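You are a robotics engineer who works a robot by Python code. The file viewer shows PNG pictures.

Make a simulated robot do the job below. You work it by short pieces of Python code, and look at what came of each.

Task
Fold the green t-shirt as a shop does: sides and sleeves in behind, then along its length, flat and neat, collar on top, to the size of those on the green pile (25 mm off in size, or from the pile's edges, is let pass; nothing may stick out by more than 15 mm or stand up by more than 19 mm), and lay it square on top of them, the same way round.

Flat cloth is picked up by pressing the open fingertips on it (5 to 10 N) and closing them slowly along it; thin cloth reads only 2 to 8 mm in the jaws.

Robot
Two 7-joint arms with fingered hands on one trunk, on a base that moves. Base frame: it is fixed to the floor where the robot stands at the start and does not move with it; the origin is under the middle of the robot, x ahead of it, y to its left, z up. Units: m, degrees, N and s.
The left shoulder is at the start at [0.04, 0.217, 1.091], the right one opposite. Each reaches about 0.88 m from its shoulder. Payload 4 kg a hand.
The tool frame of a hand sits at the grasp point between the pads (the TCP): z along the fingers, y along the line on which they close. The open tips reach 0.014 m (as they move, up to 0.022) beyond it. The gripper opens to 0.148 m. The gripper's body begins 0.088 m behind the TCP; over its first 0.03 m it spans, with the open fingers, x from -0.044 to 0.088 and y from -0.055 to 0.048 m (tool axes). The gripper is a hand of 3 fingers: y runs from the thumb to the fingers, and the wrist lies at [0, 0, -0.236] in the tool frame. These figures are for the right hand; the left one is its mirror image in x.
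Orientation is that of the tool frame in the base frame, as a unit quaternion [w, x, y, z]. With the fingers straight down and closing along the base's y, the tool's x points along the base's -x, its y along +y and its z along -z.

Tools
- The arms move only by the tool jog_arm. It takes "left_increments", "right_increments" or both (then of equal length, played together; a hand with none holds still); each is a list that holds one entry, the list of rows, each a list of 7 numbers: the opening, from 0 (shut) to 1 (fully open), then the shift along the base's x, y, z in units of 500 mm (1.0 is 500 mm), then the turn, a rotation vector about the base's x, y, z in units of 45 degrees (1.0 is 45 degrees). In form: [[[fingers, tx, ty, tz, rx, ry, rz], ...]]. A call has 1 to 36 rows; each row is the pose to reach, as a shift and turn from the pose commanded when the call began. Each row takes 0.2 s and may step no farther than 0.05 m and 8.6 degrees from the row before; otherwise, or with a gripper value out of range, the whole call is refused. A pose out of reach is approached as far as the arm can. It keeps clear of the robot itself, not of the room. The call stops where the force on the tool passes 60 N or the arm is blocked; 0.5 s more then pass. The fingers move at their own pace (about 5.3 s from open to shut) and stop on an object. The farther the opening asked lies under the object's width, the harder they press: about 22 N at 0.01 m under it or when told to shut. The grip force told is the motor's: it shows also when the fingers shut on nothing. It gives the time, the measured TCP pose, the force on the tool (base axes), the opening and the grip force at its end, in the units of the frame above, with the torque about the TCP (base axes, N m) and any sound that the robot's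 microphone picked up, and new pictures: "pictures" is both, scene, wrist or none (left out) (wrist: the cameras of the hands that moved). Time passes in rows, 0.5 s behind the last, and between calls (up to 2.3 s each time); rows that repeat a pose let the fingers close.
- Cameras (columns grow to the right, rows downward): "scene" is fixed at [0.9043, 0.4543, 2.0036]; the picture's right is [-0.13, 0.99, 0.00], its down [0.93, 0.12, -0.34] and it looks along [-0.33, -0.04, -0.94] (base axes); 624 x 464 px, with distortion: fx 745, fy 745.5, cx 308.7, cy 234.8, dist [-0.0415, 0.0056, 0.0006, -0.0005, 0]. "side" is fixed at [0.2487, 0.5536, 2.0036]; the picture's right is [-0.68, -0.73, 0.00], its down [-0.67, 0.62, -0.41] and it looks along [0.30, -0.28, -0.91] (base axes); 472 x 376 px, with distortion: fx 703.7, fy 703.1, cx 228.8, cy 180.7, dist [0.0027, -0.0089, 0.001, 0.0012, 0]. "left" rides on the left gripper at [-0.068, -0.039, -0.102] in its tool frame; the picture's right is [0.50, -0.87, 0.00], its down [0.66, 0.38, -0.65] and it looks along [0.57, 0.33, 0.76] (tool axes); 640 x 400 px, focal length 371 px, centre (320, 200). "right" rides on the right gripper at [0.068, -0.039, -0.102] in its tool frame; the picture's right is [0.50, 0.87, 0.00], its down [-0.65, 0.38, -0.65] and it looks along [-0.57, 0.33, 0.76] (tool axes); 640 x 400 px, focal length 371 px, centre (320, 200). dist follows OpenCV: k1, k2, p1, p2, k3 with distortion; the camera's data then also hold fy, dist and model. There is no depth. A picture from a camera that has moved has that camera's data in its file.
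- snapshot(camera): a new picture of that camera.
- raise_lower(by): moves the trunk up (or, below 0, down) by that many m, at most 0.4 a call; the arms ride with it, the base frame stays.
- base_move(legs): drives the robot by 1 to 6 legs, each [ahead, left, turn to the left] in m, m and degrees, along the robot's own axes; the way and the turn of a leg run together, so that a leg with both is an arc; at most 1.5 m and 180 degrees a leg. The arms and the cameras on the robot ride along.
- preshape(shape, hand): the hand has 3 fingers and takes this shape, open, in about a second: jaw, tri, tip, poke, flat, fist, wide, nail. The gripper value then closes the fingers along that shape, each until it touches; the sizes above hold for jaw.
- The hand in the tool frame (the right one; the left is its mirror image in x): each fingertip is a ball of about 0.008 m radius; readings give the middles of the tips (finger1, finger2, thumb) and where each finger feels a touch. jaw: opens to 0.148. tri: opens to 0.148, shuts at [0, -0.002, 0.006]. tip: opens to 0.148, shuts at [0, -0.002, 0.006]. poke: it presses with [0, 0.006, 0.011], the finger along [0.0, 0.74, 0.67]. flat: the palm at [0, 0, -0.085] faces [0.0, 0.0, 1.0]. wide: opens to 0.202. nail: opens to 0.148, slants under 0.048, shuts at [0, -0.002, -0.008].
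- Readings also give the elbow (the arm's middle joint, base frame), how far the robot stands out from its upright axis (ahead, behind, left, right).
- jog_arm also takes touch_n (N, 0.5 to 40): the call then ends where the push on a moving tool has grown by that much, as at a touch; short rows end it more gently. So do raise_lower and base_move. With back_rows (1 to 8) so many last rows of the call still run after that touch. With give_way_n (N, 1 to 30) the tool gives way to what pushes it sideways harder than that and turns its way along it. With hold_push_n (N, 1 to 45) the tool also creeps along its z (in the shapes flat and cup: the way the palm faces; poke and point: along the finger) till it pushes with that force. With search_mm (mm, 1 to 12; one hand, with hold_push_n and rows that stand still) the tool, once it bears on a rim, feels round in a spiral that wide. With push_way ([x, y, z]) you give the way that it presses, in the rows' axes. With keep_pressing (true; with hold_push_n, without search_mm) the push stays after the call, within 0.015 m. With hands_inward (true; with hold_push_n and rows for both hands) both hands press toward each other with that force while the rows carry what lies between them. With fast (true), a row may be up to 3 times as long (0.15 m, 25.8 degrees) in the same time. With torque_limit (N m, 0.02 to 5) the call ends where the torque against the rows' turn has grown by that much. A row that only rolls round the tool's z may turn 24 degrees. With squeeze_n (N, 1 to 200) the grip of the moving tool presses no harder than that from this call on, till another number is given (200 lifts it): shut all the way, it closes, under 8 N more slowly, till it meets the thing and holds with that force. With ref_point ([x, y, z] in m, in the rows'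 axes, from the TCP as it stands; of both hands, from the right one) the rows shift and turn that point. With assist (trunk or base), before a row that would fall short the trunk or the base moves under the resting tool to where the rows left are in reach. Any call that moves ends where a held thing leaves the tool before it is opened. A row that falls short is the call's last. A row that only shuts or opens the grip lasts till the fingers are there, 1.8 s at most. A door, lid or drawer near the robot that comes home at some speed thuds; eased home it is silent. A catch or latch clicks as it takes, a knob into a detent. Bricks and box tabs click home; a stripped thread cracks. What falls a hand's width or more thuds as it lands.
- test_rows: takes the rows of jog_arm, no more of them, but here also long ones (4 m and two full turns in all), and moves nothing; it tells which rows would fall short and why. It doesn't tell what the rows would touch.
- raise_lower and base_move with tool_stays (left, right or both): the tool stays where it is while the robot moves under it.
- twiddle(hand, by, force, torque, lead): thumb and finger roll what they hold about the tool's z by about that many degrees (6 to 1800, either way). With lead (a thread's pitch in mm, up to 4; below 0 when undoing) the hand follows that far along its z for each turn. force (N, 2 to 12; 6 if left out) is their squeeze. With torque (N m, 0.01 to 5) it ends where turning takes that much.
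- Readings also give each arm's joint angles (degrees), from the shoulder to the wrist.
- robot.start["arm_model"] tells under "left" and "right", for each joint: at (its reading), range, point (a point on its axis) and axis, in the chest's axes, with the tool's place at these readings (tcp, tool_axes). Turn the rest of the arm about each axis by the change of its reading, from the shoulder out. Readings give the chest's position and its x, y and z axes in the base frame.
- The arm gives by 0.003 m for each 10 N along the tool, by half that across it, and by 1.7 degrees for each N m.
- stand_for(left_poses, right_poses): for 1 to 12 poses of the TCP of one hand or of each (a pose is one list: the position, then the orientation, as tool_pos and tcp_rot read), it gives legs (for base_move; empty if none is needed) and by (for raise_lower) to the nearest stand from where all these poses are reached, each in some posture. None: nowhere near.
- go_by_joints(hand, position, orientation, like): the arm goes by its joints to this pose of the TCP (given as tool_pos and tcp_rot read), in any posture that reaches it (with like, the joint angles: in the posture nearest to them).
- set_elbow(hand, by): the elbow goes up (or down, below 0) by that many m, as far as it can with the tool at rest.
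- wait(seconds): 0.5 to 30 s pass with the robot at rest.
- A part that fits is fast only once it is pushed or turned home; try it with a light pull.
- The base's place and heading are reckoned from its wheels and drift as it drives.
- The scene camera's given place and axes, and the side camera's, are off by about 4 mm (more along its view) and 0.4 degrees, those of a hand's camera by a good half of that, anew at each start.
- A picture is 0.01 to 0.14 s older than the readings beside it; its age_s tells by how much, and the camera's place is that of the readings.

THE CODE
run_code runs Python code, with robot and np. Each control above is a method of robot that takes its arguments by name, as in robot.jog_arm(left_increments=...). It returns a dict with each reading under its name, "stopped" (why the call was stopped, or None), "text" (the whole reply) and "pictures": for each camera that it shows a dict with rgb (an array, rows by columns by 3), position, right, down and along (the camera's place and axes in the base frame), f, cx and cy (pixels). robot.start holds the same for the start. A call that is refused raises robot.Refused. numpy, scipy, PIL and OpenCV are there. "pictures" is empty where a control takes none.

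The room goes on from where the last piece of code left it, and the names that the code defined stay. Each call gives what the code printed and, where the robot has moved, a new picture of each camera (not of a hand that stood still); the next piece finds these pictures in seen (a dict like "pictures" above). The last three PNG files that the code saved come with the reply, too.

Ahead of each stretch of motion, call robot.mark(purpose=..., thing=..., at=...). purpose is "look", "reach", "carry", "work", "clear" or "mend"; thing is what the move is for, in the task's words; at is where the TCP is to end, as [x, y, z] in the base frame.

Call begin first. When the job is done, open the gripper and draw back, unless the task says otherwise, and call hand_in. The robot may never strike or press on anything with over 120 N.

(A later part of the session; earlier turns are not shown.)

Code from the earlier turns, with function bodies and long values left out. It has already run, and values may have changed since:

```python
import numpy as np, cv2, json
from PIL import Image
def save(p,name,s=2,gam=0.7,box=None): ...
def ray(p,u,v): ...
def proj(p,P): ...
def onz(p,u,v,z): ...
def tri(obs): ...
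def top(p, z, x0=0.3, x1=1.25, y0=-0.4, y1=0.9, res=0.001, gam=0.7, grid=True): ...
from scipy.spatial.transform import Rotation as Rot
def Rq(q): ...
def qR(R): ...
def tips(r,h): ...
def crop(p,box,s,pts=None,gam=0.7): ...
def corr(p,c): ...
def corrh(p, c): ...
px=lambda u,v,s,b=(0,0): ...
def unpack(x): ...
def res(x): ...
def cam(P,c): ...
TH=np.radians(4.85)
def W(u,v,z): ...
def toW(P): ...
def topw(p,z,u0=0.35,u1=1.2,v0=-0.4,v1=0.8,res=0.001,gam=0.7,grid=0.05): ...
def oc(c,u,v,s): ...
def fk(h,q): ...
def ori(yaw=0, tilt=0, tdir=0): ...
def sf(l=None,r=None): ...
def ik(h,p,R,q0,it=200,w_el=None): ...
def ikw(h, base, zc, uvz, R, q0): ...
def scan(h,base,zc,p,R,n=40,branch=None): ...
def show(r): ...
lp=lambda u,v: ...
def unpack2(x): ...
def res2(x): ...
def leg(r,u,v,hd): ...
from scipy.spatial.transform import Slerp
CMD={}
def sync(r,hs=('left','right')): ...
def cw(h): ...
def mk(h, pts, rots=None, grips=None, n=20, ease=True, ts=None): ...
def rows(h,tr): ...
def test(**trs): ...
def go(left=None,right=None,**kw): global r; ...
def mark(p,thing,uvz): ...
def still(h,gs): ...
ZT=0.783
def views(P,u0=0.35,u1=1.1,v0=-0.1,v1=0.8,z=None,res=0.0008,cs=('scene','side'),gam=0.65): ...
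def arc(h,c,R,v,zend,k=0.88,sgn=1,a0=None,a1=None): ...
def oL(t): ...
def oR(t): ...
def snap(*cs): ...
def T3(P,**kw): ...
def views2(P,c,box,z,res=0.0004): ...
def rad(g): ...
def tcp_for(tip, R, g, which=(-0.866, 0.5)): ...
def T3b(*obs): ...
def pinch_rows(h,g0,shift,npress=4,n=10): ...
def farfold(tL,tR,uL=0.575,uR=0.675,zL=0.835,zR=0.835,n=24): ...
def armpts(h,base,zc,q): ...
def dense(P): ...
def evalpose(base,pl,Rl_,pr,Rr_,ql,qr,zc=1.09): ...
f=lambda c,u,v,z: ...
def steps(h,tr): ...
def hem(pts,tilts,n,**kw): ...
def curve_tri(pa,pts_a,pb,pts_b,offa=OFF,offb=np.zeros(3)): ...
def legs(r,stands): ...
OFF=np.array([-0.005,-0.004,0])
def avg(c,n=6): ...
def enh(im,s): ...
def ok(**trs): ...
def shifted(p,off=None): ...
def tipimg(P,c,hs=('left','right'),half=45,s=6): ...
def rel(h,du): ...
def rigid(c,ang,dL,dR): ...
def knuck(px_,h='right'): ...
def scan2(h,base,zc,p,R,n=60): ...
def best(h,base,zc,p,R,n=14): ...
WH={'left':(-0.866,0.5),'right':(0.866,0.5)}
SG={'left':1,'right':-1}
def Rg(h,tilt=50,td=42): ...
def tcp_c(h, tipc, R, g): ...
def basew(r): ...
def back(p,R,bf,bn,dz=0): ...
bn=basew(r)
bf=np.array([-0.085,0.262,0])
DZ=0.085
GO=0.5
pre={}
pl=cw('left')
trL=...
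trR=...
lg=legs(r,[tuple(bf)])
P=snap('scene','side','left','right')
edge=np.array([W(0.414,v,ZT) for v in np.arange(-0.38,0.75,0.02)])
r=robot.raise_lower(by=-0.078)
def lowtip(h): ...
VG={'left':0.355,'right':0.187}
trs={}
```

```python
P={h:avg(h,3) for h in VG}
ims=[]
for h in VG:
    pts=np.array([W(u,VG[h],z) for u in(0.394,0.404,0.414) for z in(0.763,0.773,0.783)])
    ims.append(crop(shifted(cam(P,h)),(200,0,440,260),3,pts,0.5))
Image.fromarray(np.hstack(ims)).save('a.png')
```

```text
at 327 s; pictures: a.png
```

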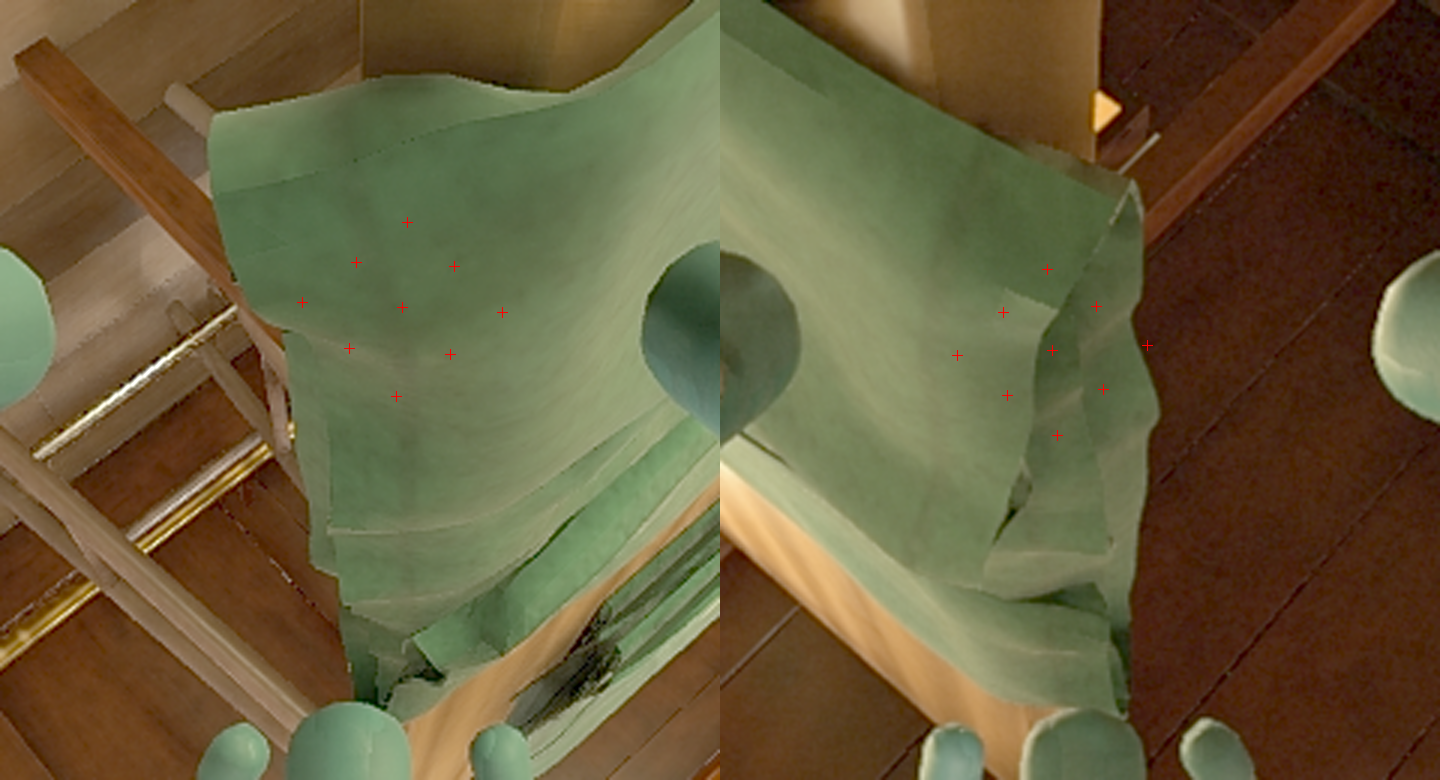

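```python
GO=0.56
trs={}
for h in VG:
    R=Rg(h);v=VG[h];s=SG[h]
    way=[(0.380,v+s*0.016,0.750),(0.400,v+s*0.002,0.751),(0.4035,v,0.762),(0.402,v,0.778),(0.403,v,0.797)]
    trs[h]=mk(h,[tcp_c(h,w,R,GO) for w in way],[R]*5,[GO]*5,n=15)
assert ok(**trs)
go(**trs)
print(lowtip('left'),lowtip('right'))
P=snap('scene','side','left','right')
Image.fromarray(np.vstack([crop(P['left'],(0,0,640,330),2,gam=0.55),crop(P['right'],(0,0,640,330),2,gam=0.55)])).save('hands.png')
Image.fromarray(crop(P['scene'],(140,100,380,260),5,gam=0.55)).save('a.png')
Image.fromarray(crop(P['side'],(200,220,400,376),6,gam=0.55)).save('b.png')
```

```text
t 330.4 stopped None base [-0.1062, 0.2582, 4.3] chest z 1.0086
  left W [0.4275 0.3379 0.8373] F [-1.1, 0.0, 1.7] w 0.0819 grip 0.1 q [  71.   46.  -70.  131. -150.   77.   82.] elbow [0.22 0.72 0.93]
     tips [[-0.042, 0.024, 0.006], [0.0419, 0.0242, 0.0056], [-0.0005, -0.0486, 0.0067]] {}
  right W [0.4277 0.2063 0.8379] F [-3.9, 0.1, -0.6] w 0.0819 grip 0.1 q [  93.   44.  -98.  130. -151.   61.  104.] elbow [ 0.24 -0.19  1.02]
     tips [[0.0417, 0.0255, 0.0064], [-0.0423, 0.0238, 0.0061], [-0.0001, -0.0491, 0.0054]] {}
[0.4038 0.3547 0.7964] [0.4031 0.1885 0.7964]
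at 330 s; pictures: scene, right, left, side, hands.png, a.png, b.png
```

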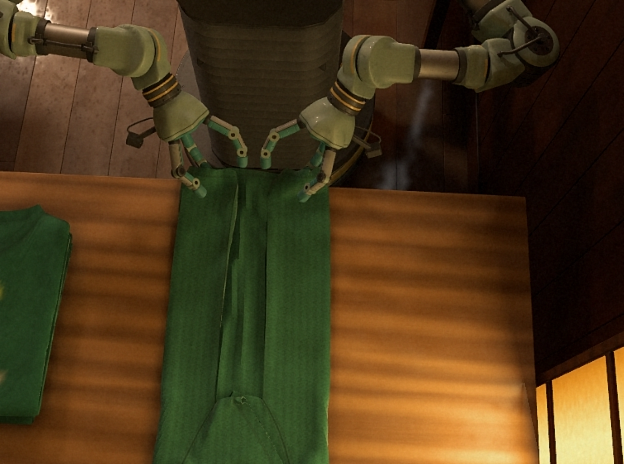

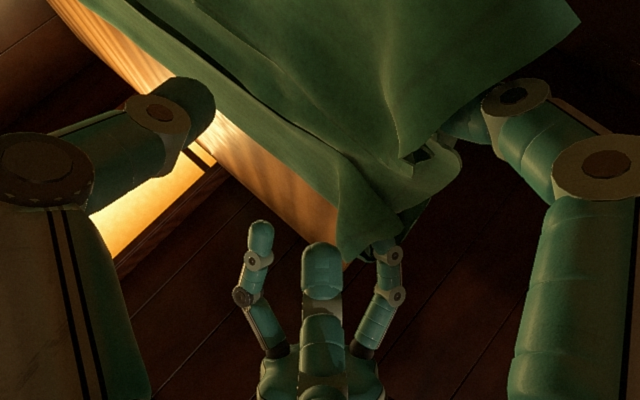

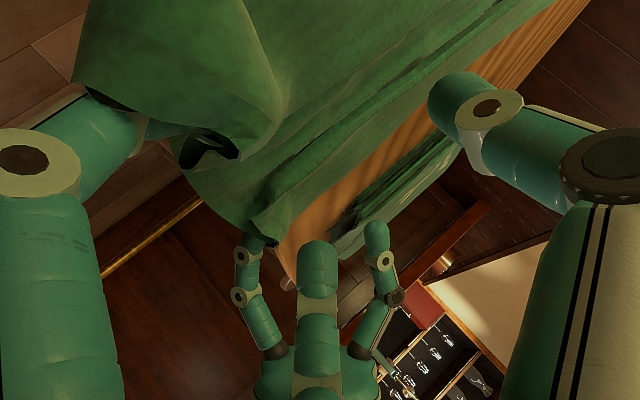

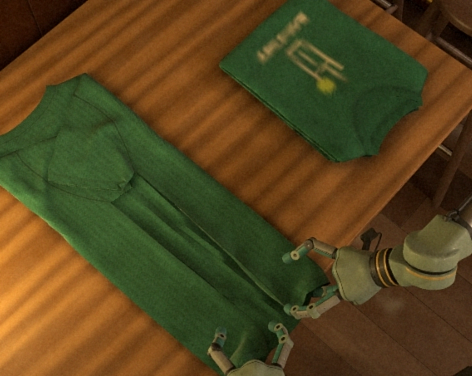

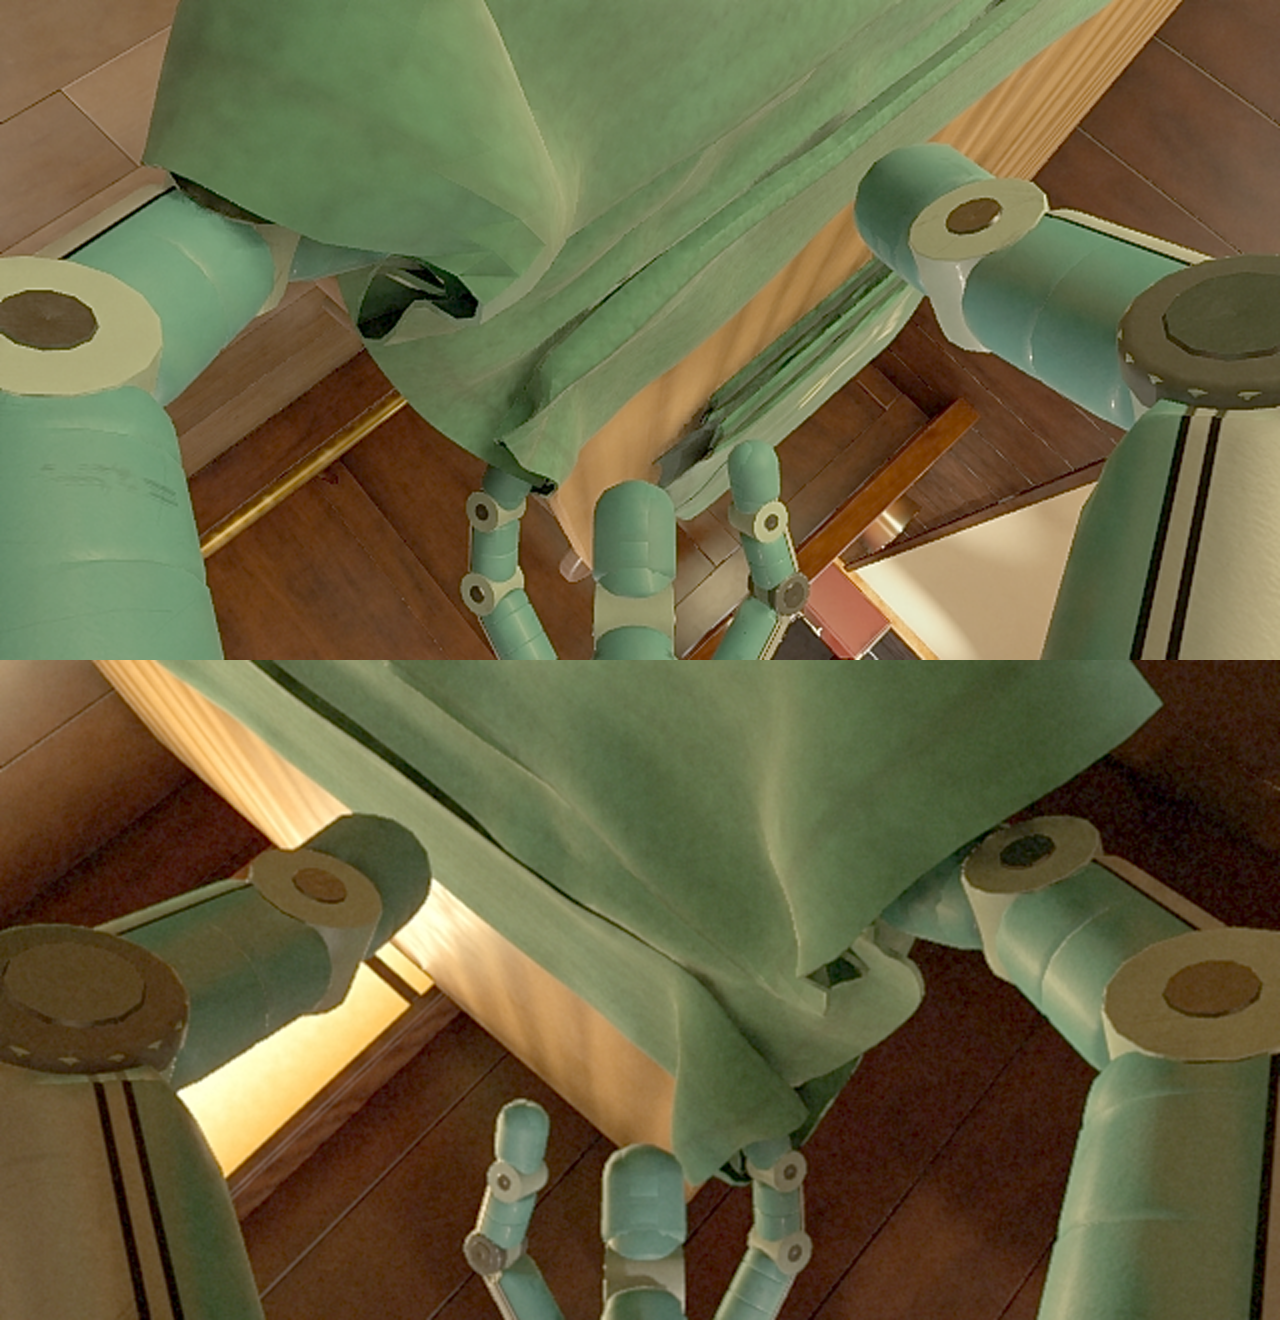

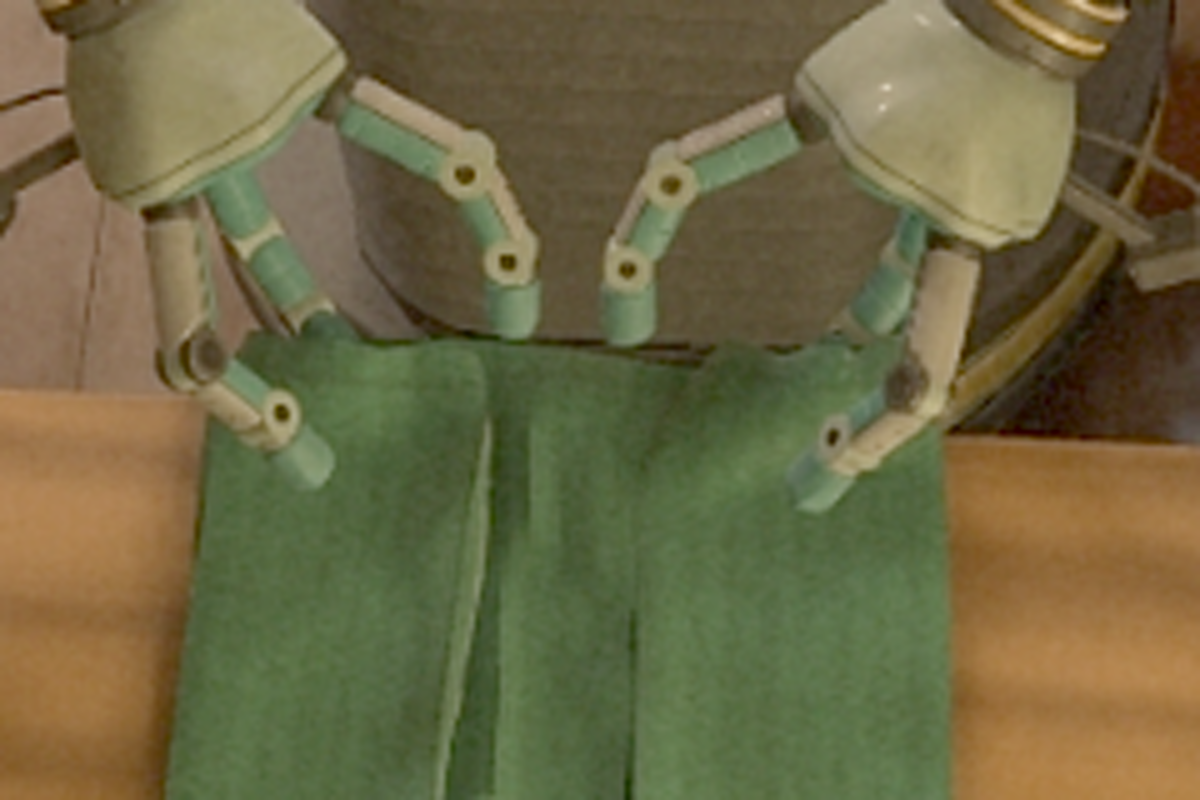

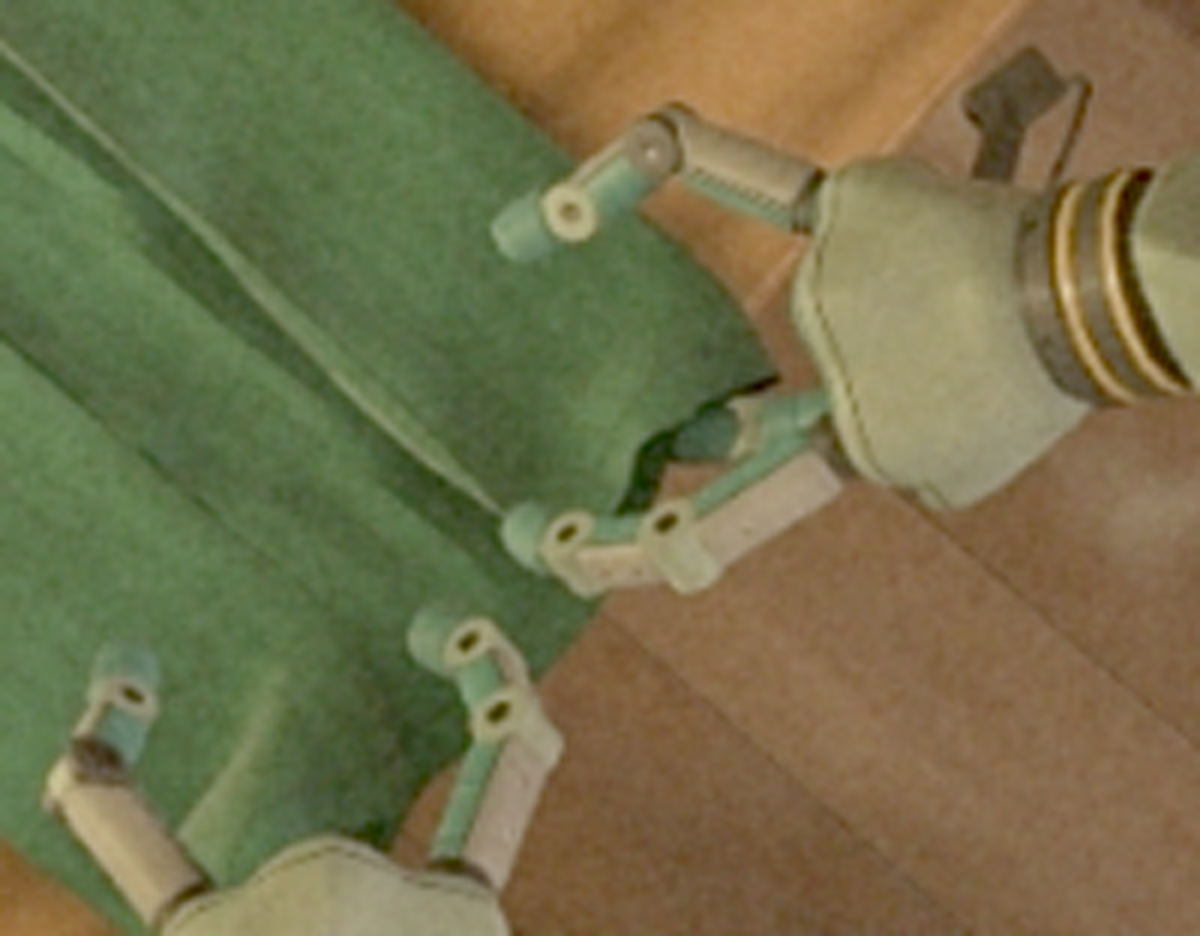

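```python
trs={}
for h,du in(('left',0.024),('right',0.029)):
    R=Rg(h);v=VG[h];n=7
    trs[h]=[(tcp_c(h,(0.403+du*i/n,v,0.797+0.002*i/n),R,GO-0.18*i/n),R,GO-0.18*i/n) for i in range(1,n+1)]
assert ok(**trs)
go(**trs)
print(lowtip('left'),lowtip('right'))
P=snap('scene','side','left','right')
Image.fromarray(np.vstack([crop(P['left'],(0,0,640,330),2,gam=0.55),crop(P['right'],(0,0,640,330),2,gam=0.55)])).save('hands.png')
Image.fromarray(crop(P['scene'],(140,100,380,260),5,gam=0.55)).save('a.png')
Image.fromarray(crop(P['side'],(200,220,400,376),6,gam=0.55)).save('b.png')
```

```text
t 332.4 stopped None base [-0.1062, 0.2582, 4.3] chest z 1.0086
  left W [0.445  0.3431 0.8298] F [-0.9, -0.4, 2.2] w 0.0558 grip 0.1 q [  70.   46.  -70.  127. -149.   74.   80.] elbow [0.22 0.72 0.93]
     tips [[-0.0302, 0.0183, 0.0062], [0.03, 0.0178, 0.0056], [0.0, -0.0354, 0.0058]] {}
  right W [0.4501 0.2007 0.8292] F [-4.1, -0.1, 0.1] w 0.0542 grip 0.0 q [  92.   44.  -98.  125. -148.   57.  101.] elbow [ 0.24 -0.19  1.01]
     tips [[0.0307, 0.0185, 0.0053], [-0.0311, 0.0177, 0.006], [-0.0002, -0.0357, 0.0066]] {}
[0.4271 0.3535 0.7988] [0.4315 0.1875 0.7984]
at 333 s; pictures: scene, right, left, side, hands.png, a.png, b.png
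```

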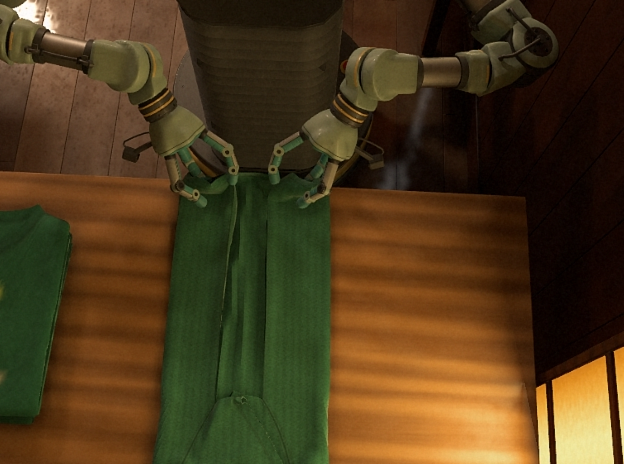

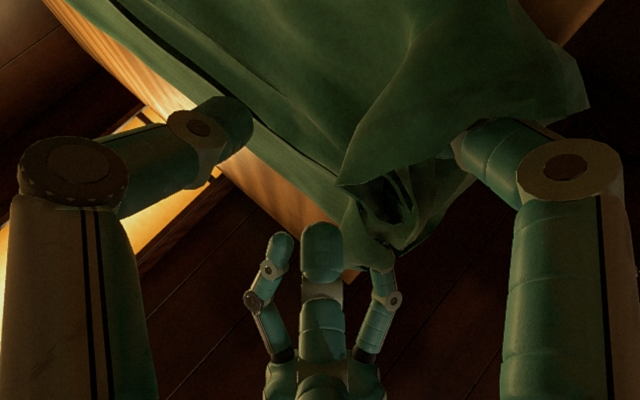

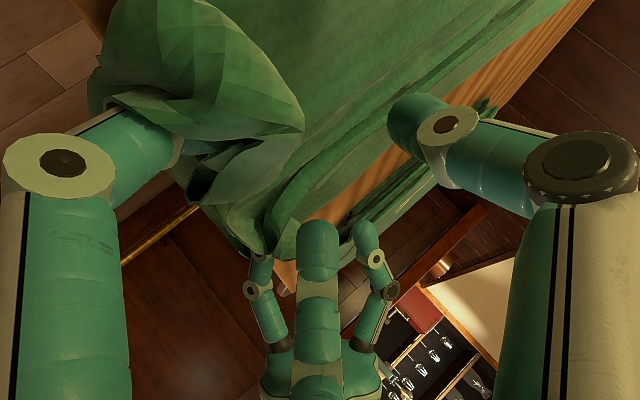

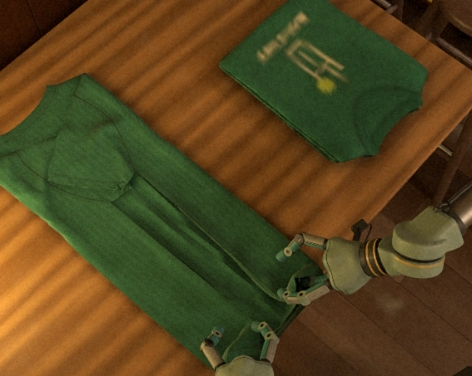

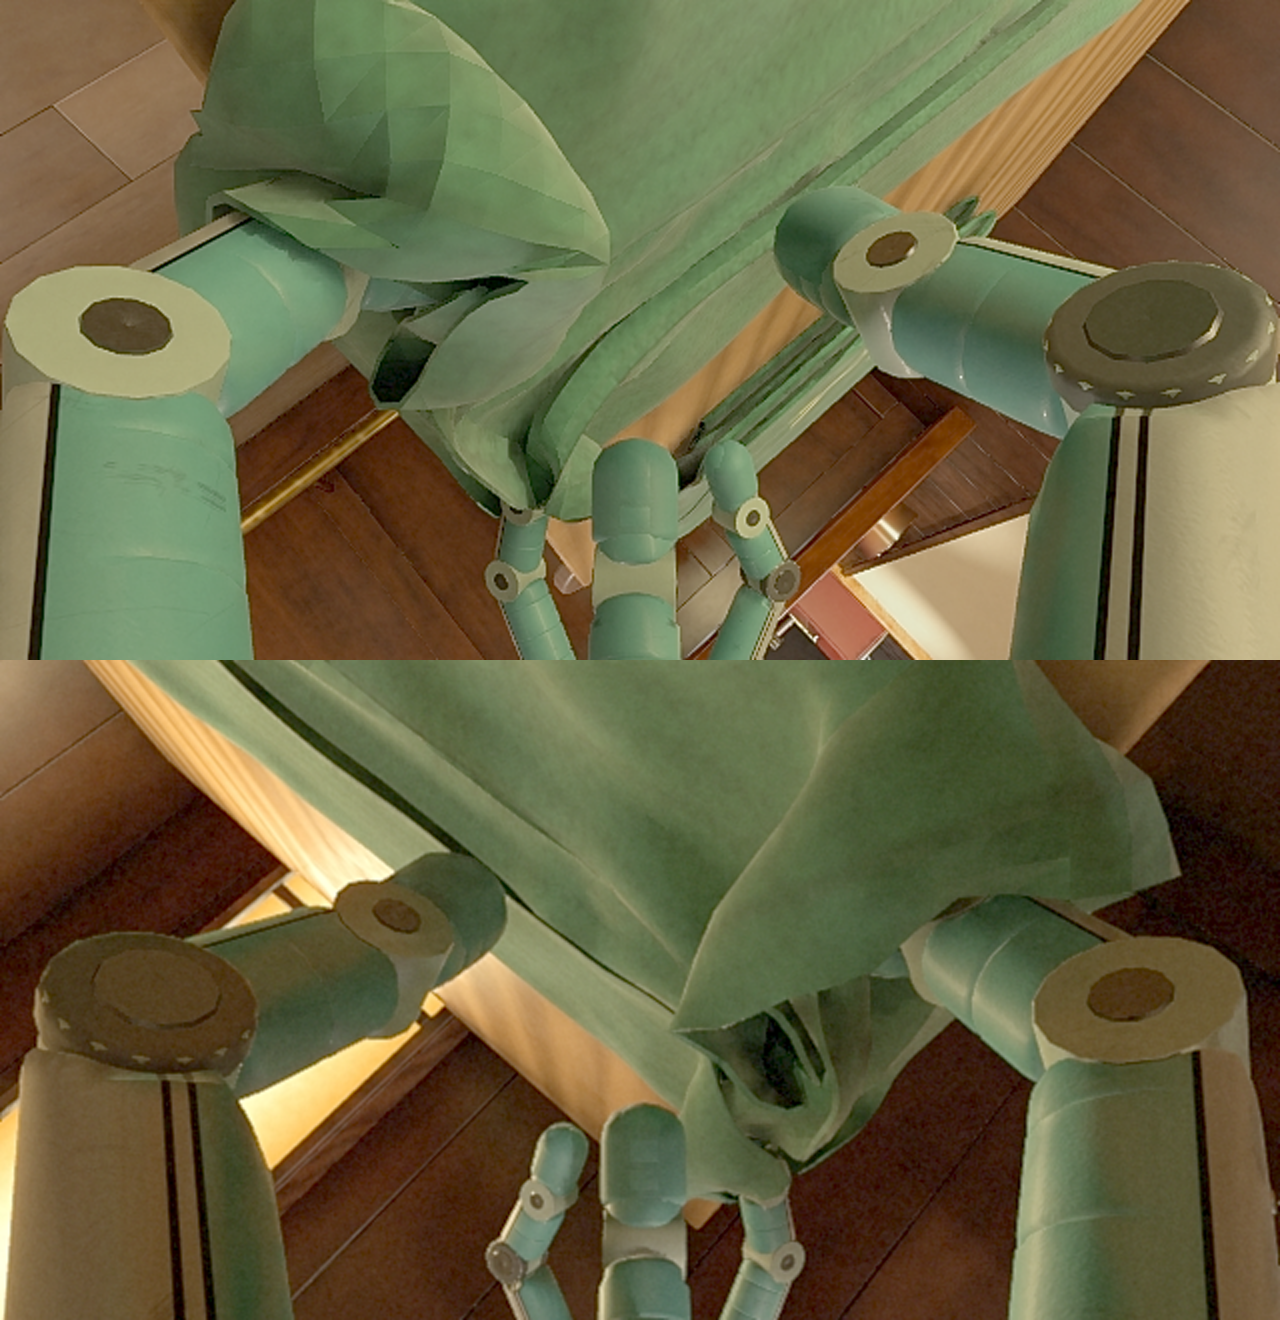

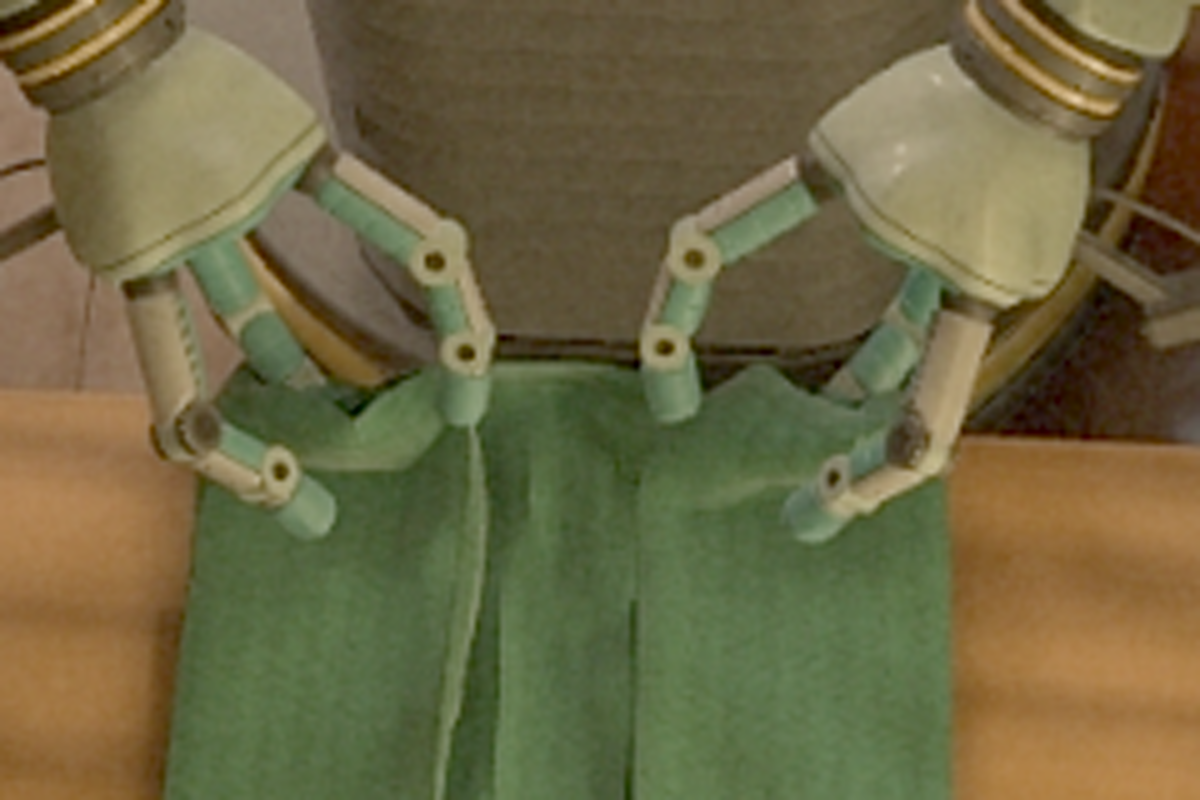

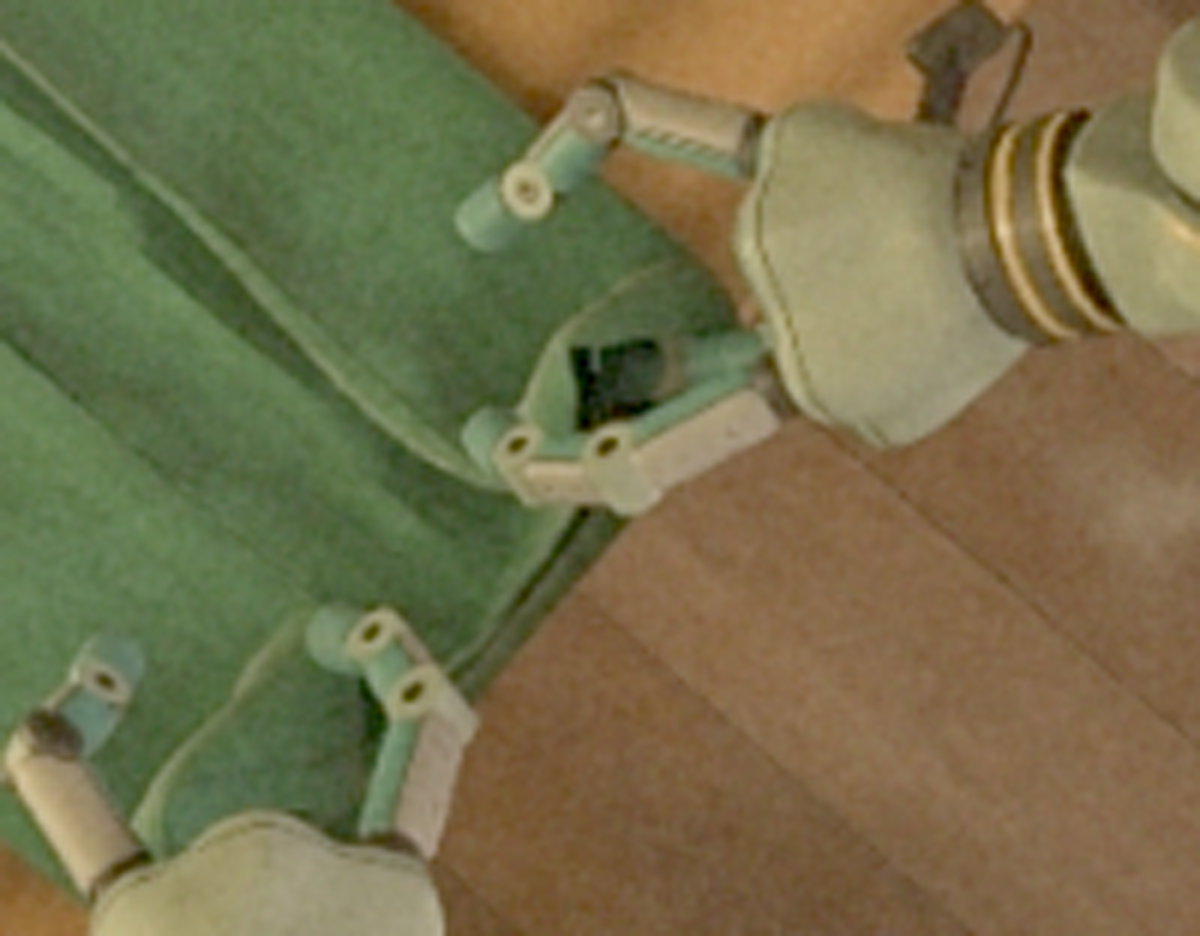

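```python
trs={};TIP={'left':np.array([0.427,0.355,0.799]),'right':np.array([0.432,0.187,0.799])}
for h,d in(('left',(-0.011,0,0.016)),('right',(-0.008,0,0.016))):
    R=Rg(h);n=6
    trs[h]=[(tcp_c(h,TIP[h]+np.array(d)*min(1,i/4),R,0.38-0.18*i/n),R,0.38-0.18*i/n) for i in range(1,n+1)]
    TIP[h]=TIP[h]+d
assert ok(**trs)
go(**trs)
def look3():
    global P
    P=snap('scene','side','left','right')
    Image.fromarray(np.vstack([crop(P['left'],(0,0,640,330),2,gam=0.55),crop(P['right'],(0,0,640,330),2,gam=0.55)])).save('hands.png')
    Image.fromarray(crop(P['scene'],(140,100,380,260),5,gam=0.55)).save('a.png')
    Image.fromarray(crop(P['side'],(200,220,400,376),6,gam=0.55)).save('b.png')
look3()
```

```text
t 334.3 stopped None base [-0.1062, 0.2582, 4.3] chest z 1.0086
  left W [0.4278 0.3489 0.8353] F [-0.4, 0.0, 1.6] w 0.03 grip 0.0 q [  70.   48.  -69.  131. -149.   75.   81.] elbow [0.21 0.73 0.93]
     tips [[-0.0196, 0.0101, 0.006], [0.0204, 0.0102, 0.0056], [0.0, -0.0217, 0.0062]] {}
  right W [0.436  0.1952 0.8353] F [-3.8, -0.2, 0.0] w 0.0304 grip 0.0 q [  92.   46.  -97.  128. -149.   59.  102.] elbow [ 0.23 -0.2   1.02]
     tips [[0.0194, 0.0114, 0.0061], [-0.0183, 0.011, 0.0058], [0.0005, -0.0222, 0.0049]] {}
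at 335 s; pictures: scene, right, left, side, hands.png, a.png, b.png
```

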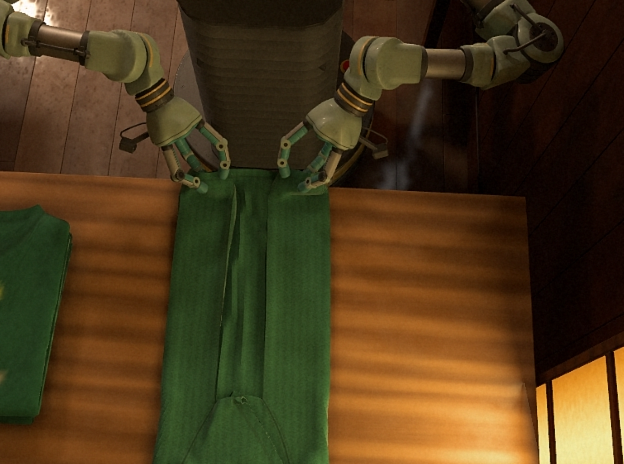

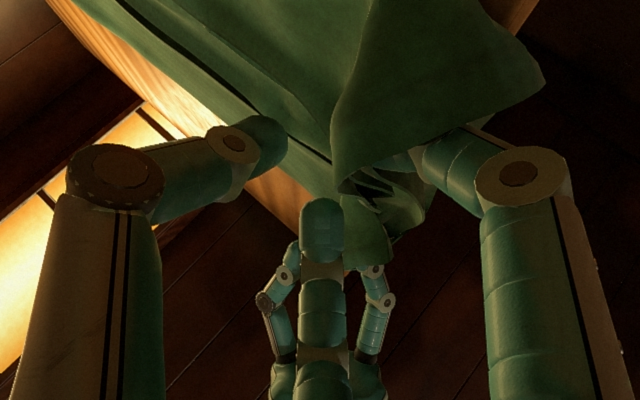

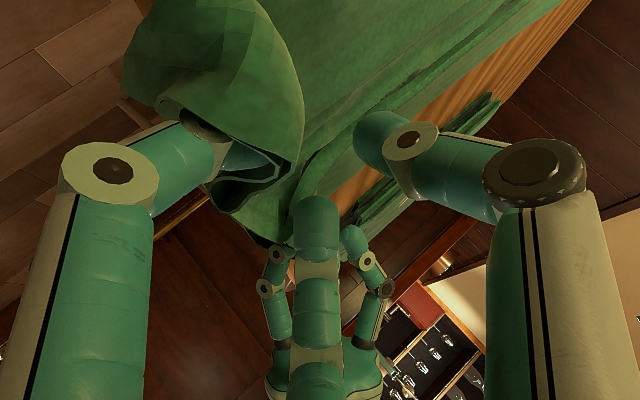

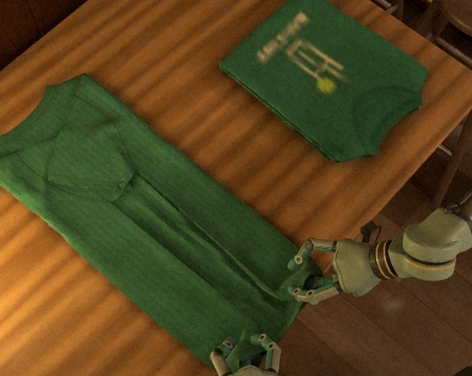

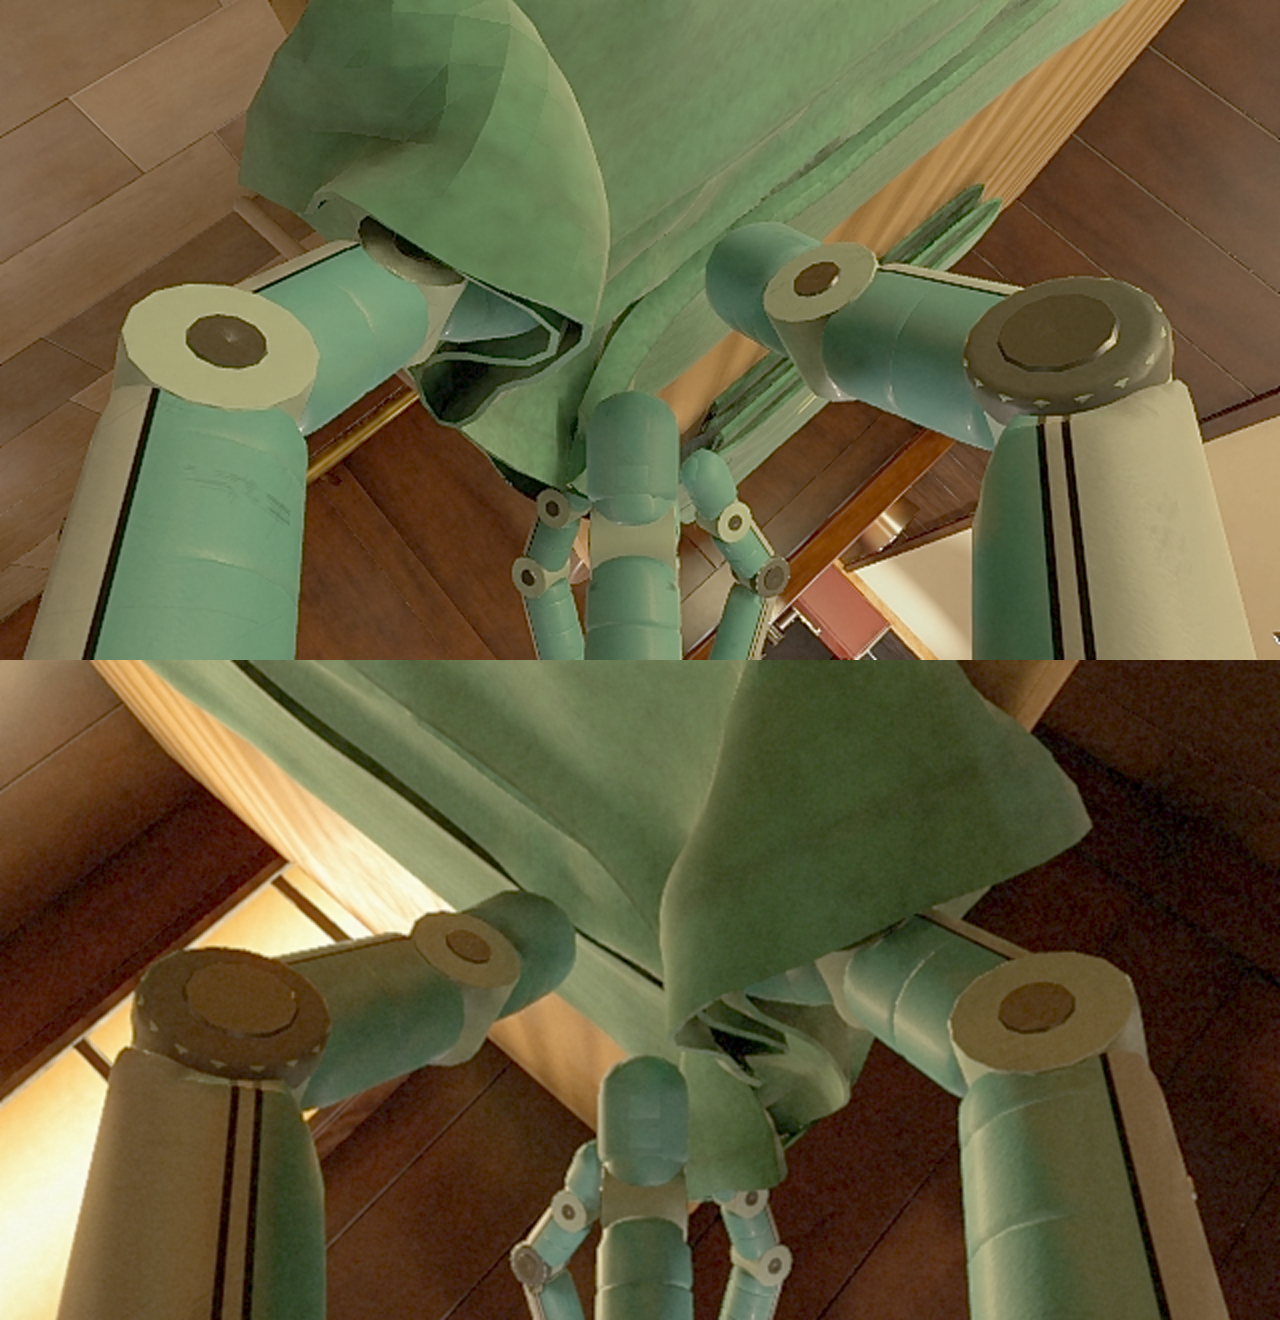

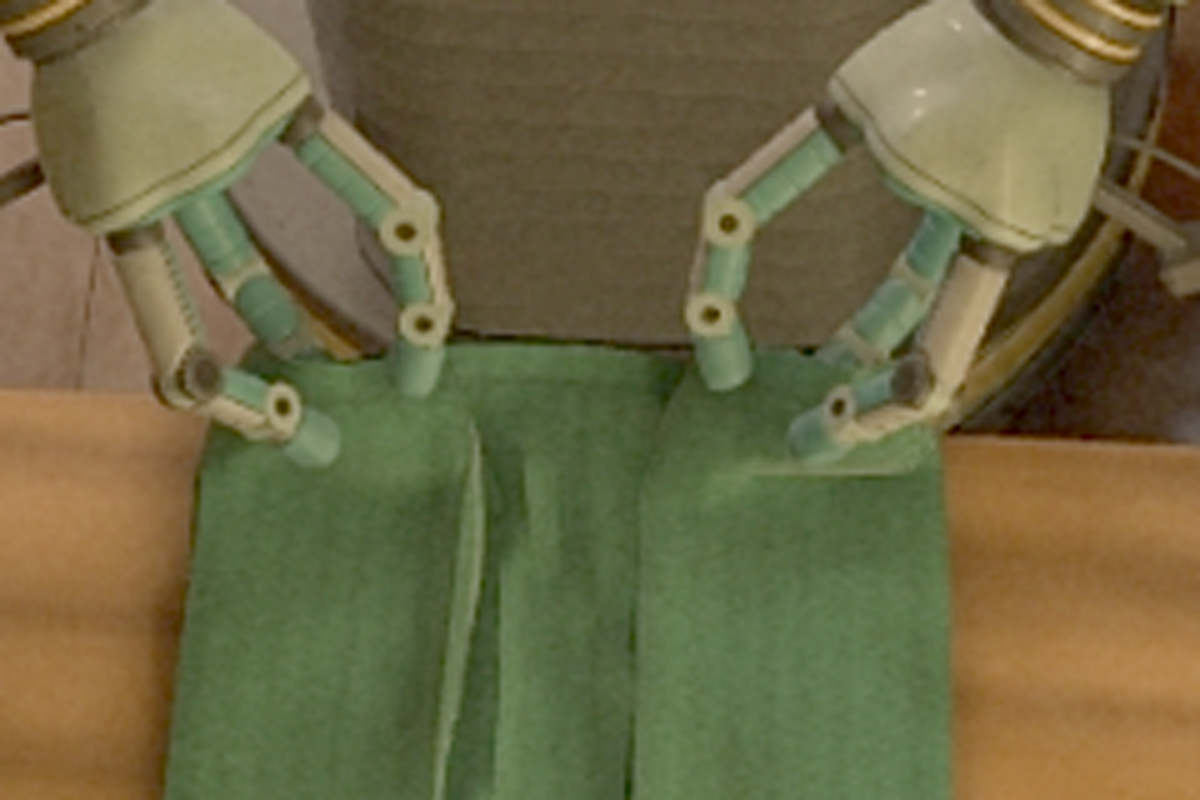

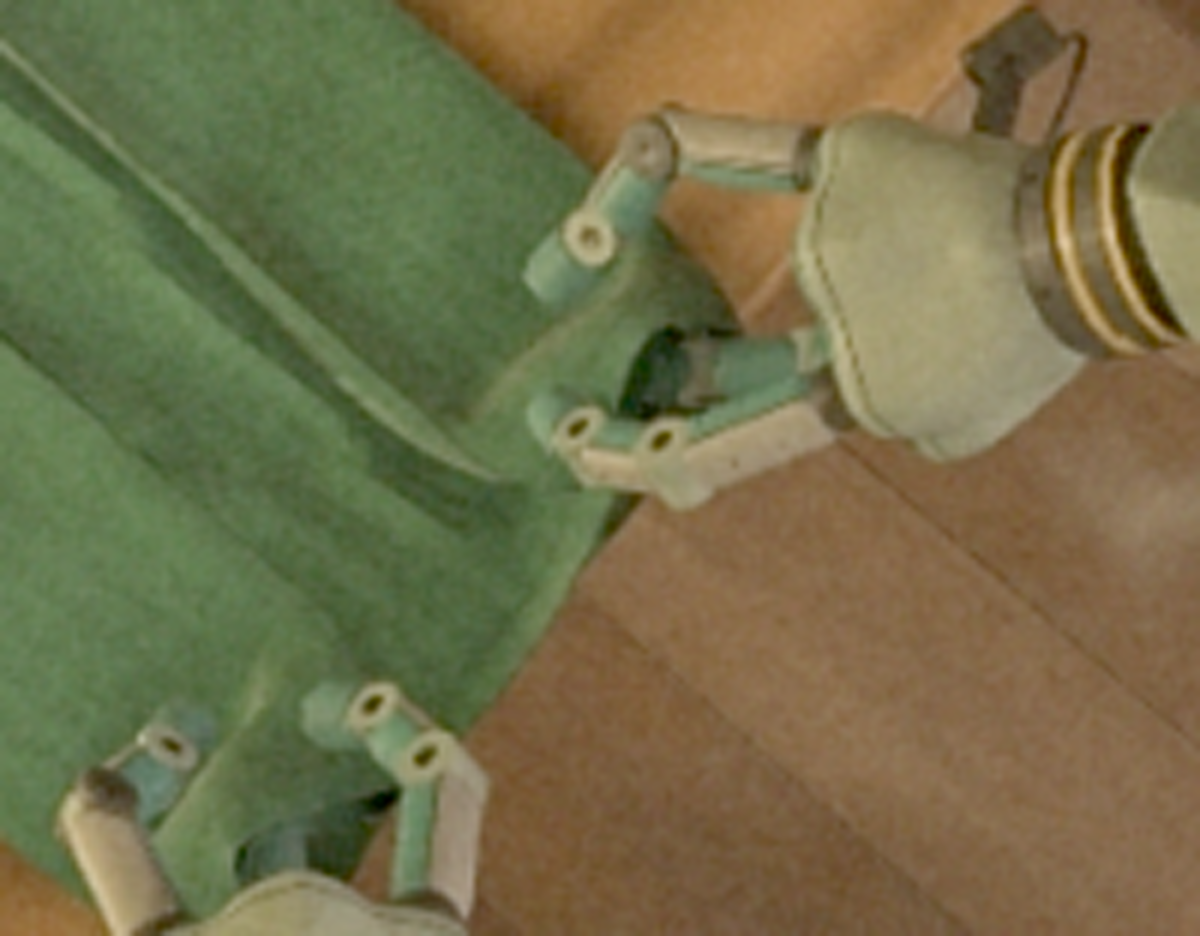

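```python
trs={}
for h in VG:
    R=Rg(h);gs=list(np.linspace(0.2,0,7)[1:])+[0,0]
    trs[h]=[(tcp_c(h,TIP[h]+[0.002*min(i+1,4)/4,0,0],R,g),R,g) for i,g in enumerate(gs)]
assert ok(**trs)
go(**trs)
look3()
```

```text
t 336.8 stopped None base [-0.1062, 0.2582, 4.3] chest z 1.0086
  left W [0.4228 0.3552 0.8242] F [-0.3, -0.5, 2.4] w 0.0055 grip 21.6 q [  68.   49.  -69.  132. -150.   74.   81.] elbow [0.21 0.74 0.92]
     tips [[-0.0088, 0.0036, 0.0058], [0.0054, 0.0024, 0.0036], [0.0, -0.0069, 0.004]] {}
  right W [0.4308 0.1883 0.8238] F [-4.1, -0.1, 0.7] w 0.0 grip 22.0 q [  90.   47.  -97.  129. -151.   58.  102.] elbow [ 0.22 -0.2   1.01]
     tips [[0.0084, 0.0064, 0.0088], [-0.0066, 0.0039, 0.0082], [0.0006, -0.0081, 0.0073]] {}
at 337 s; pictures: scene, right, left, side, hands.png, a.png, b.png
```

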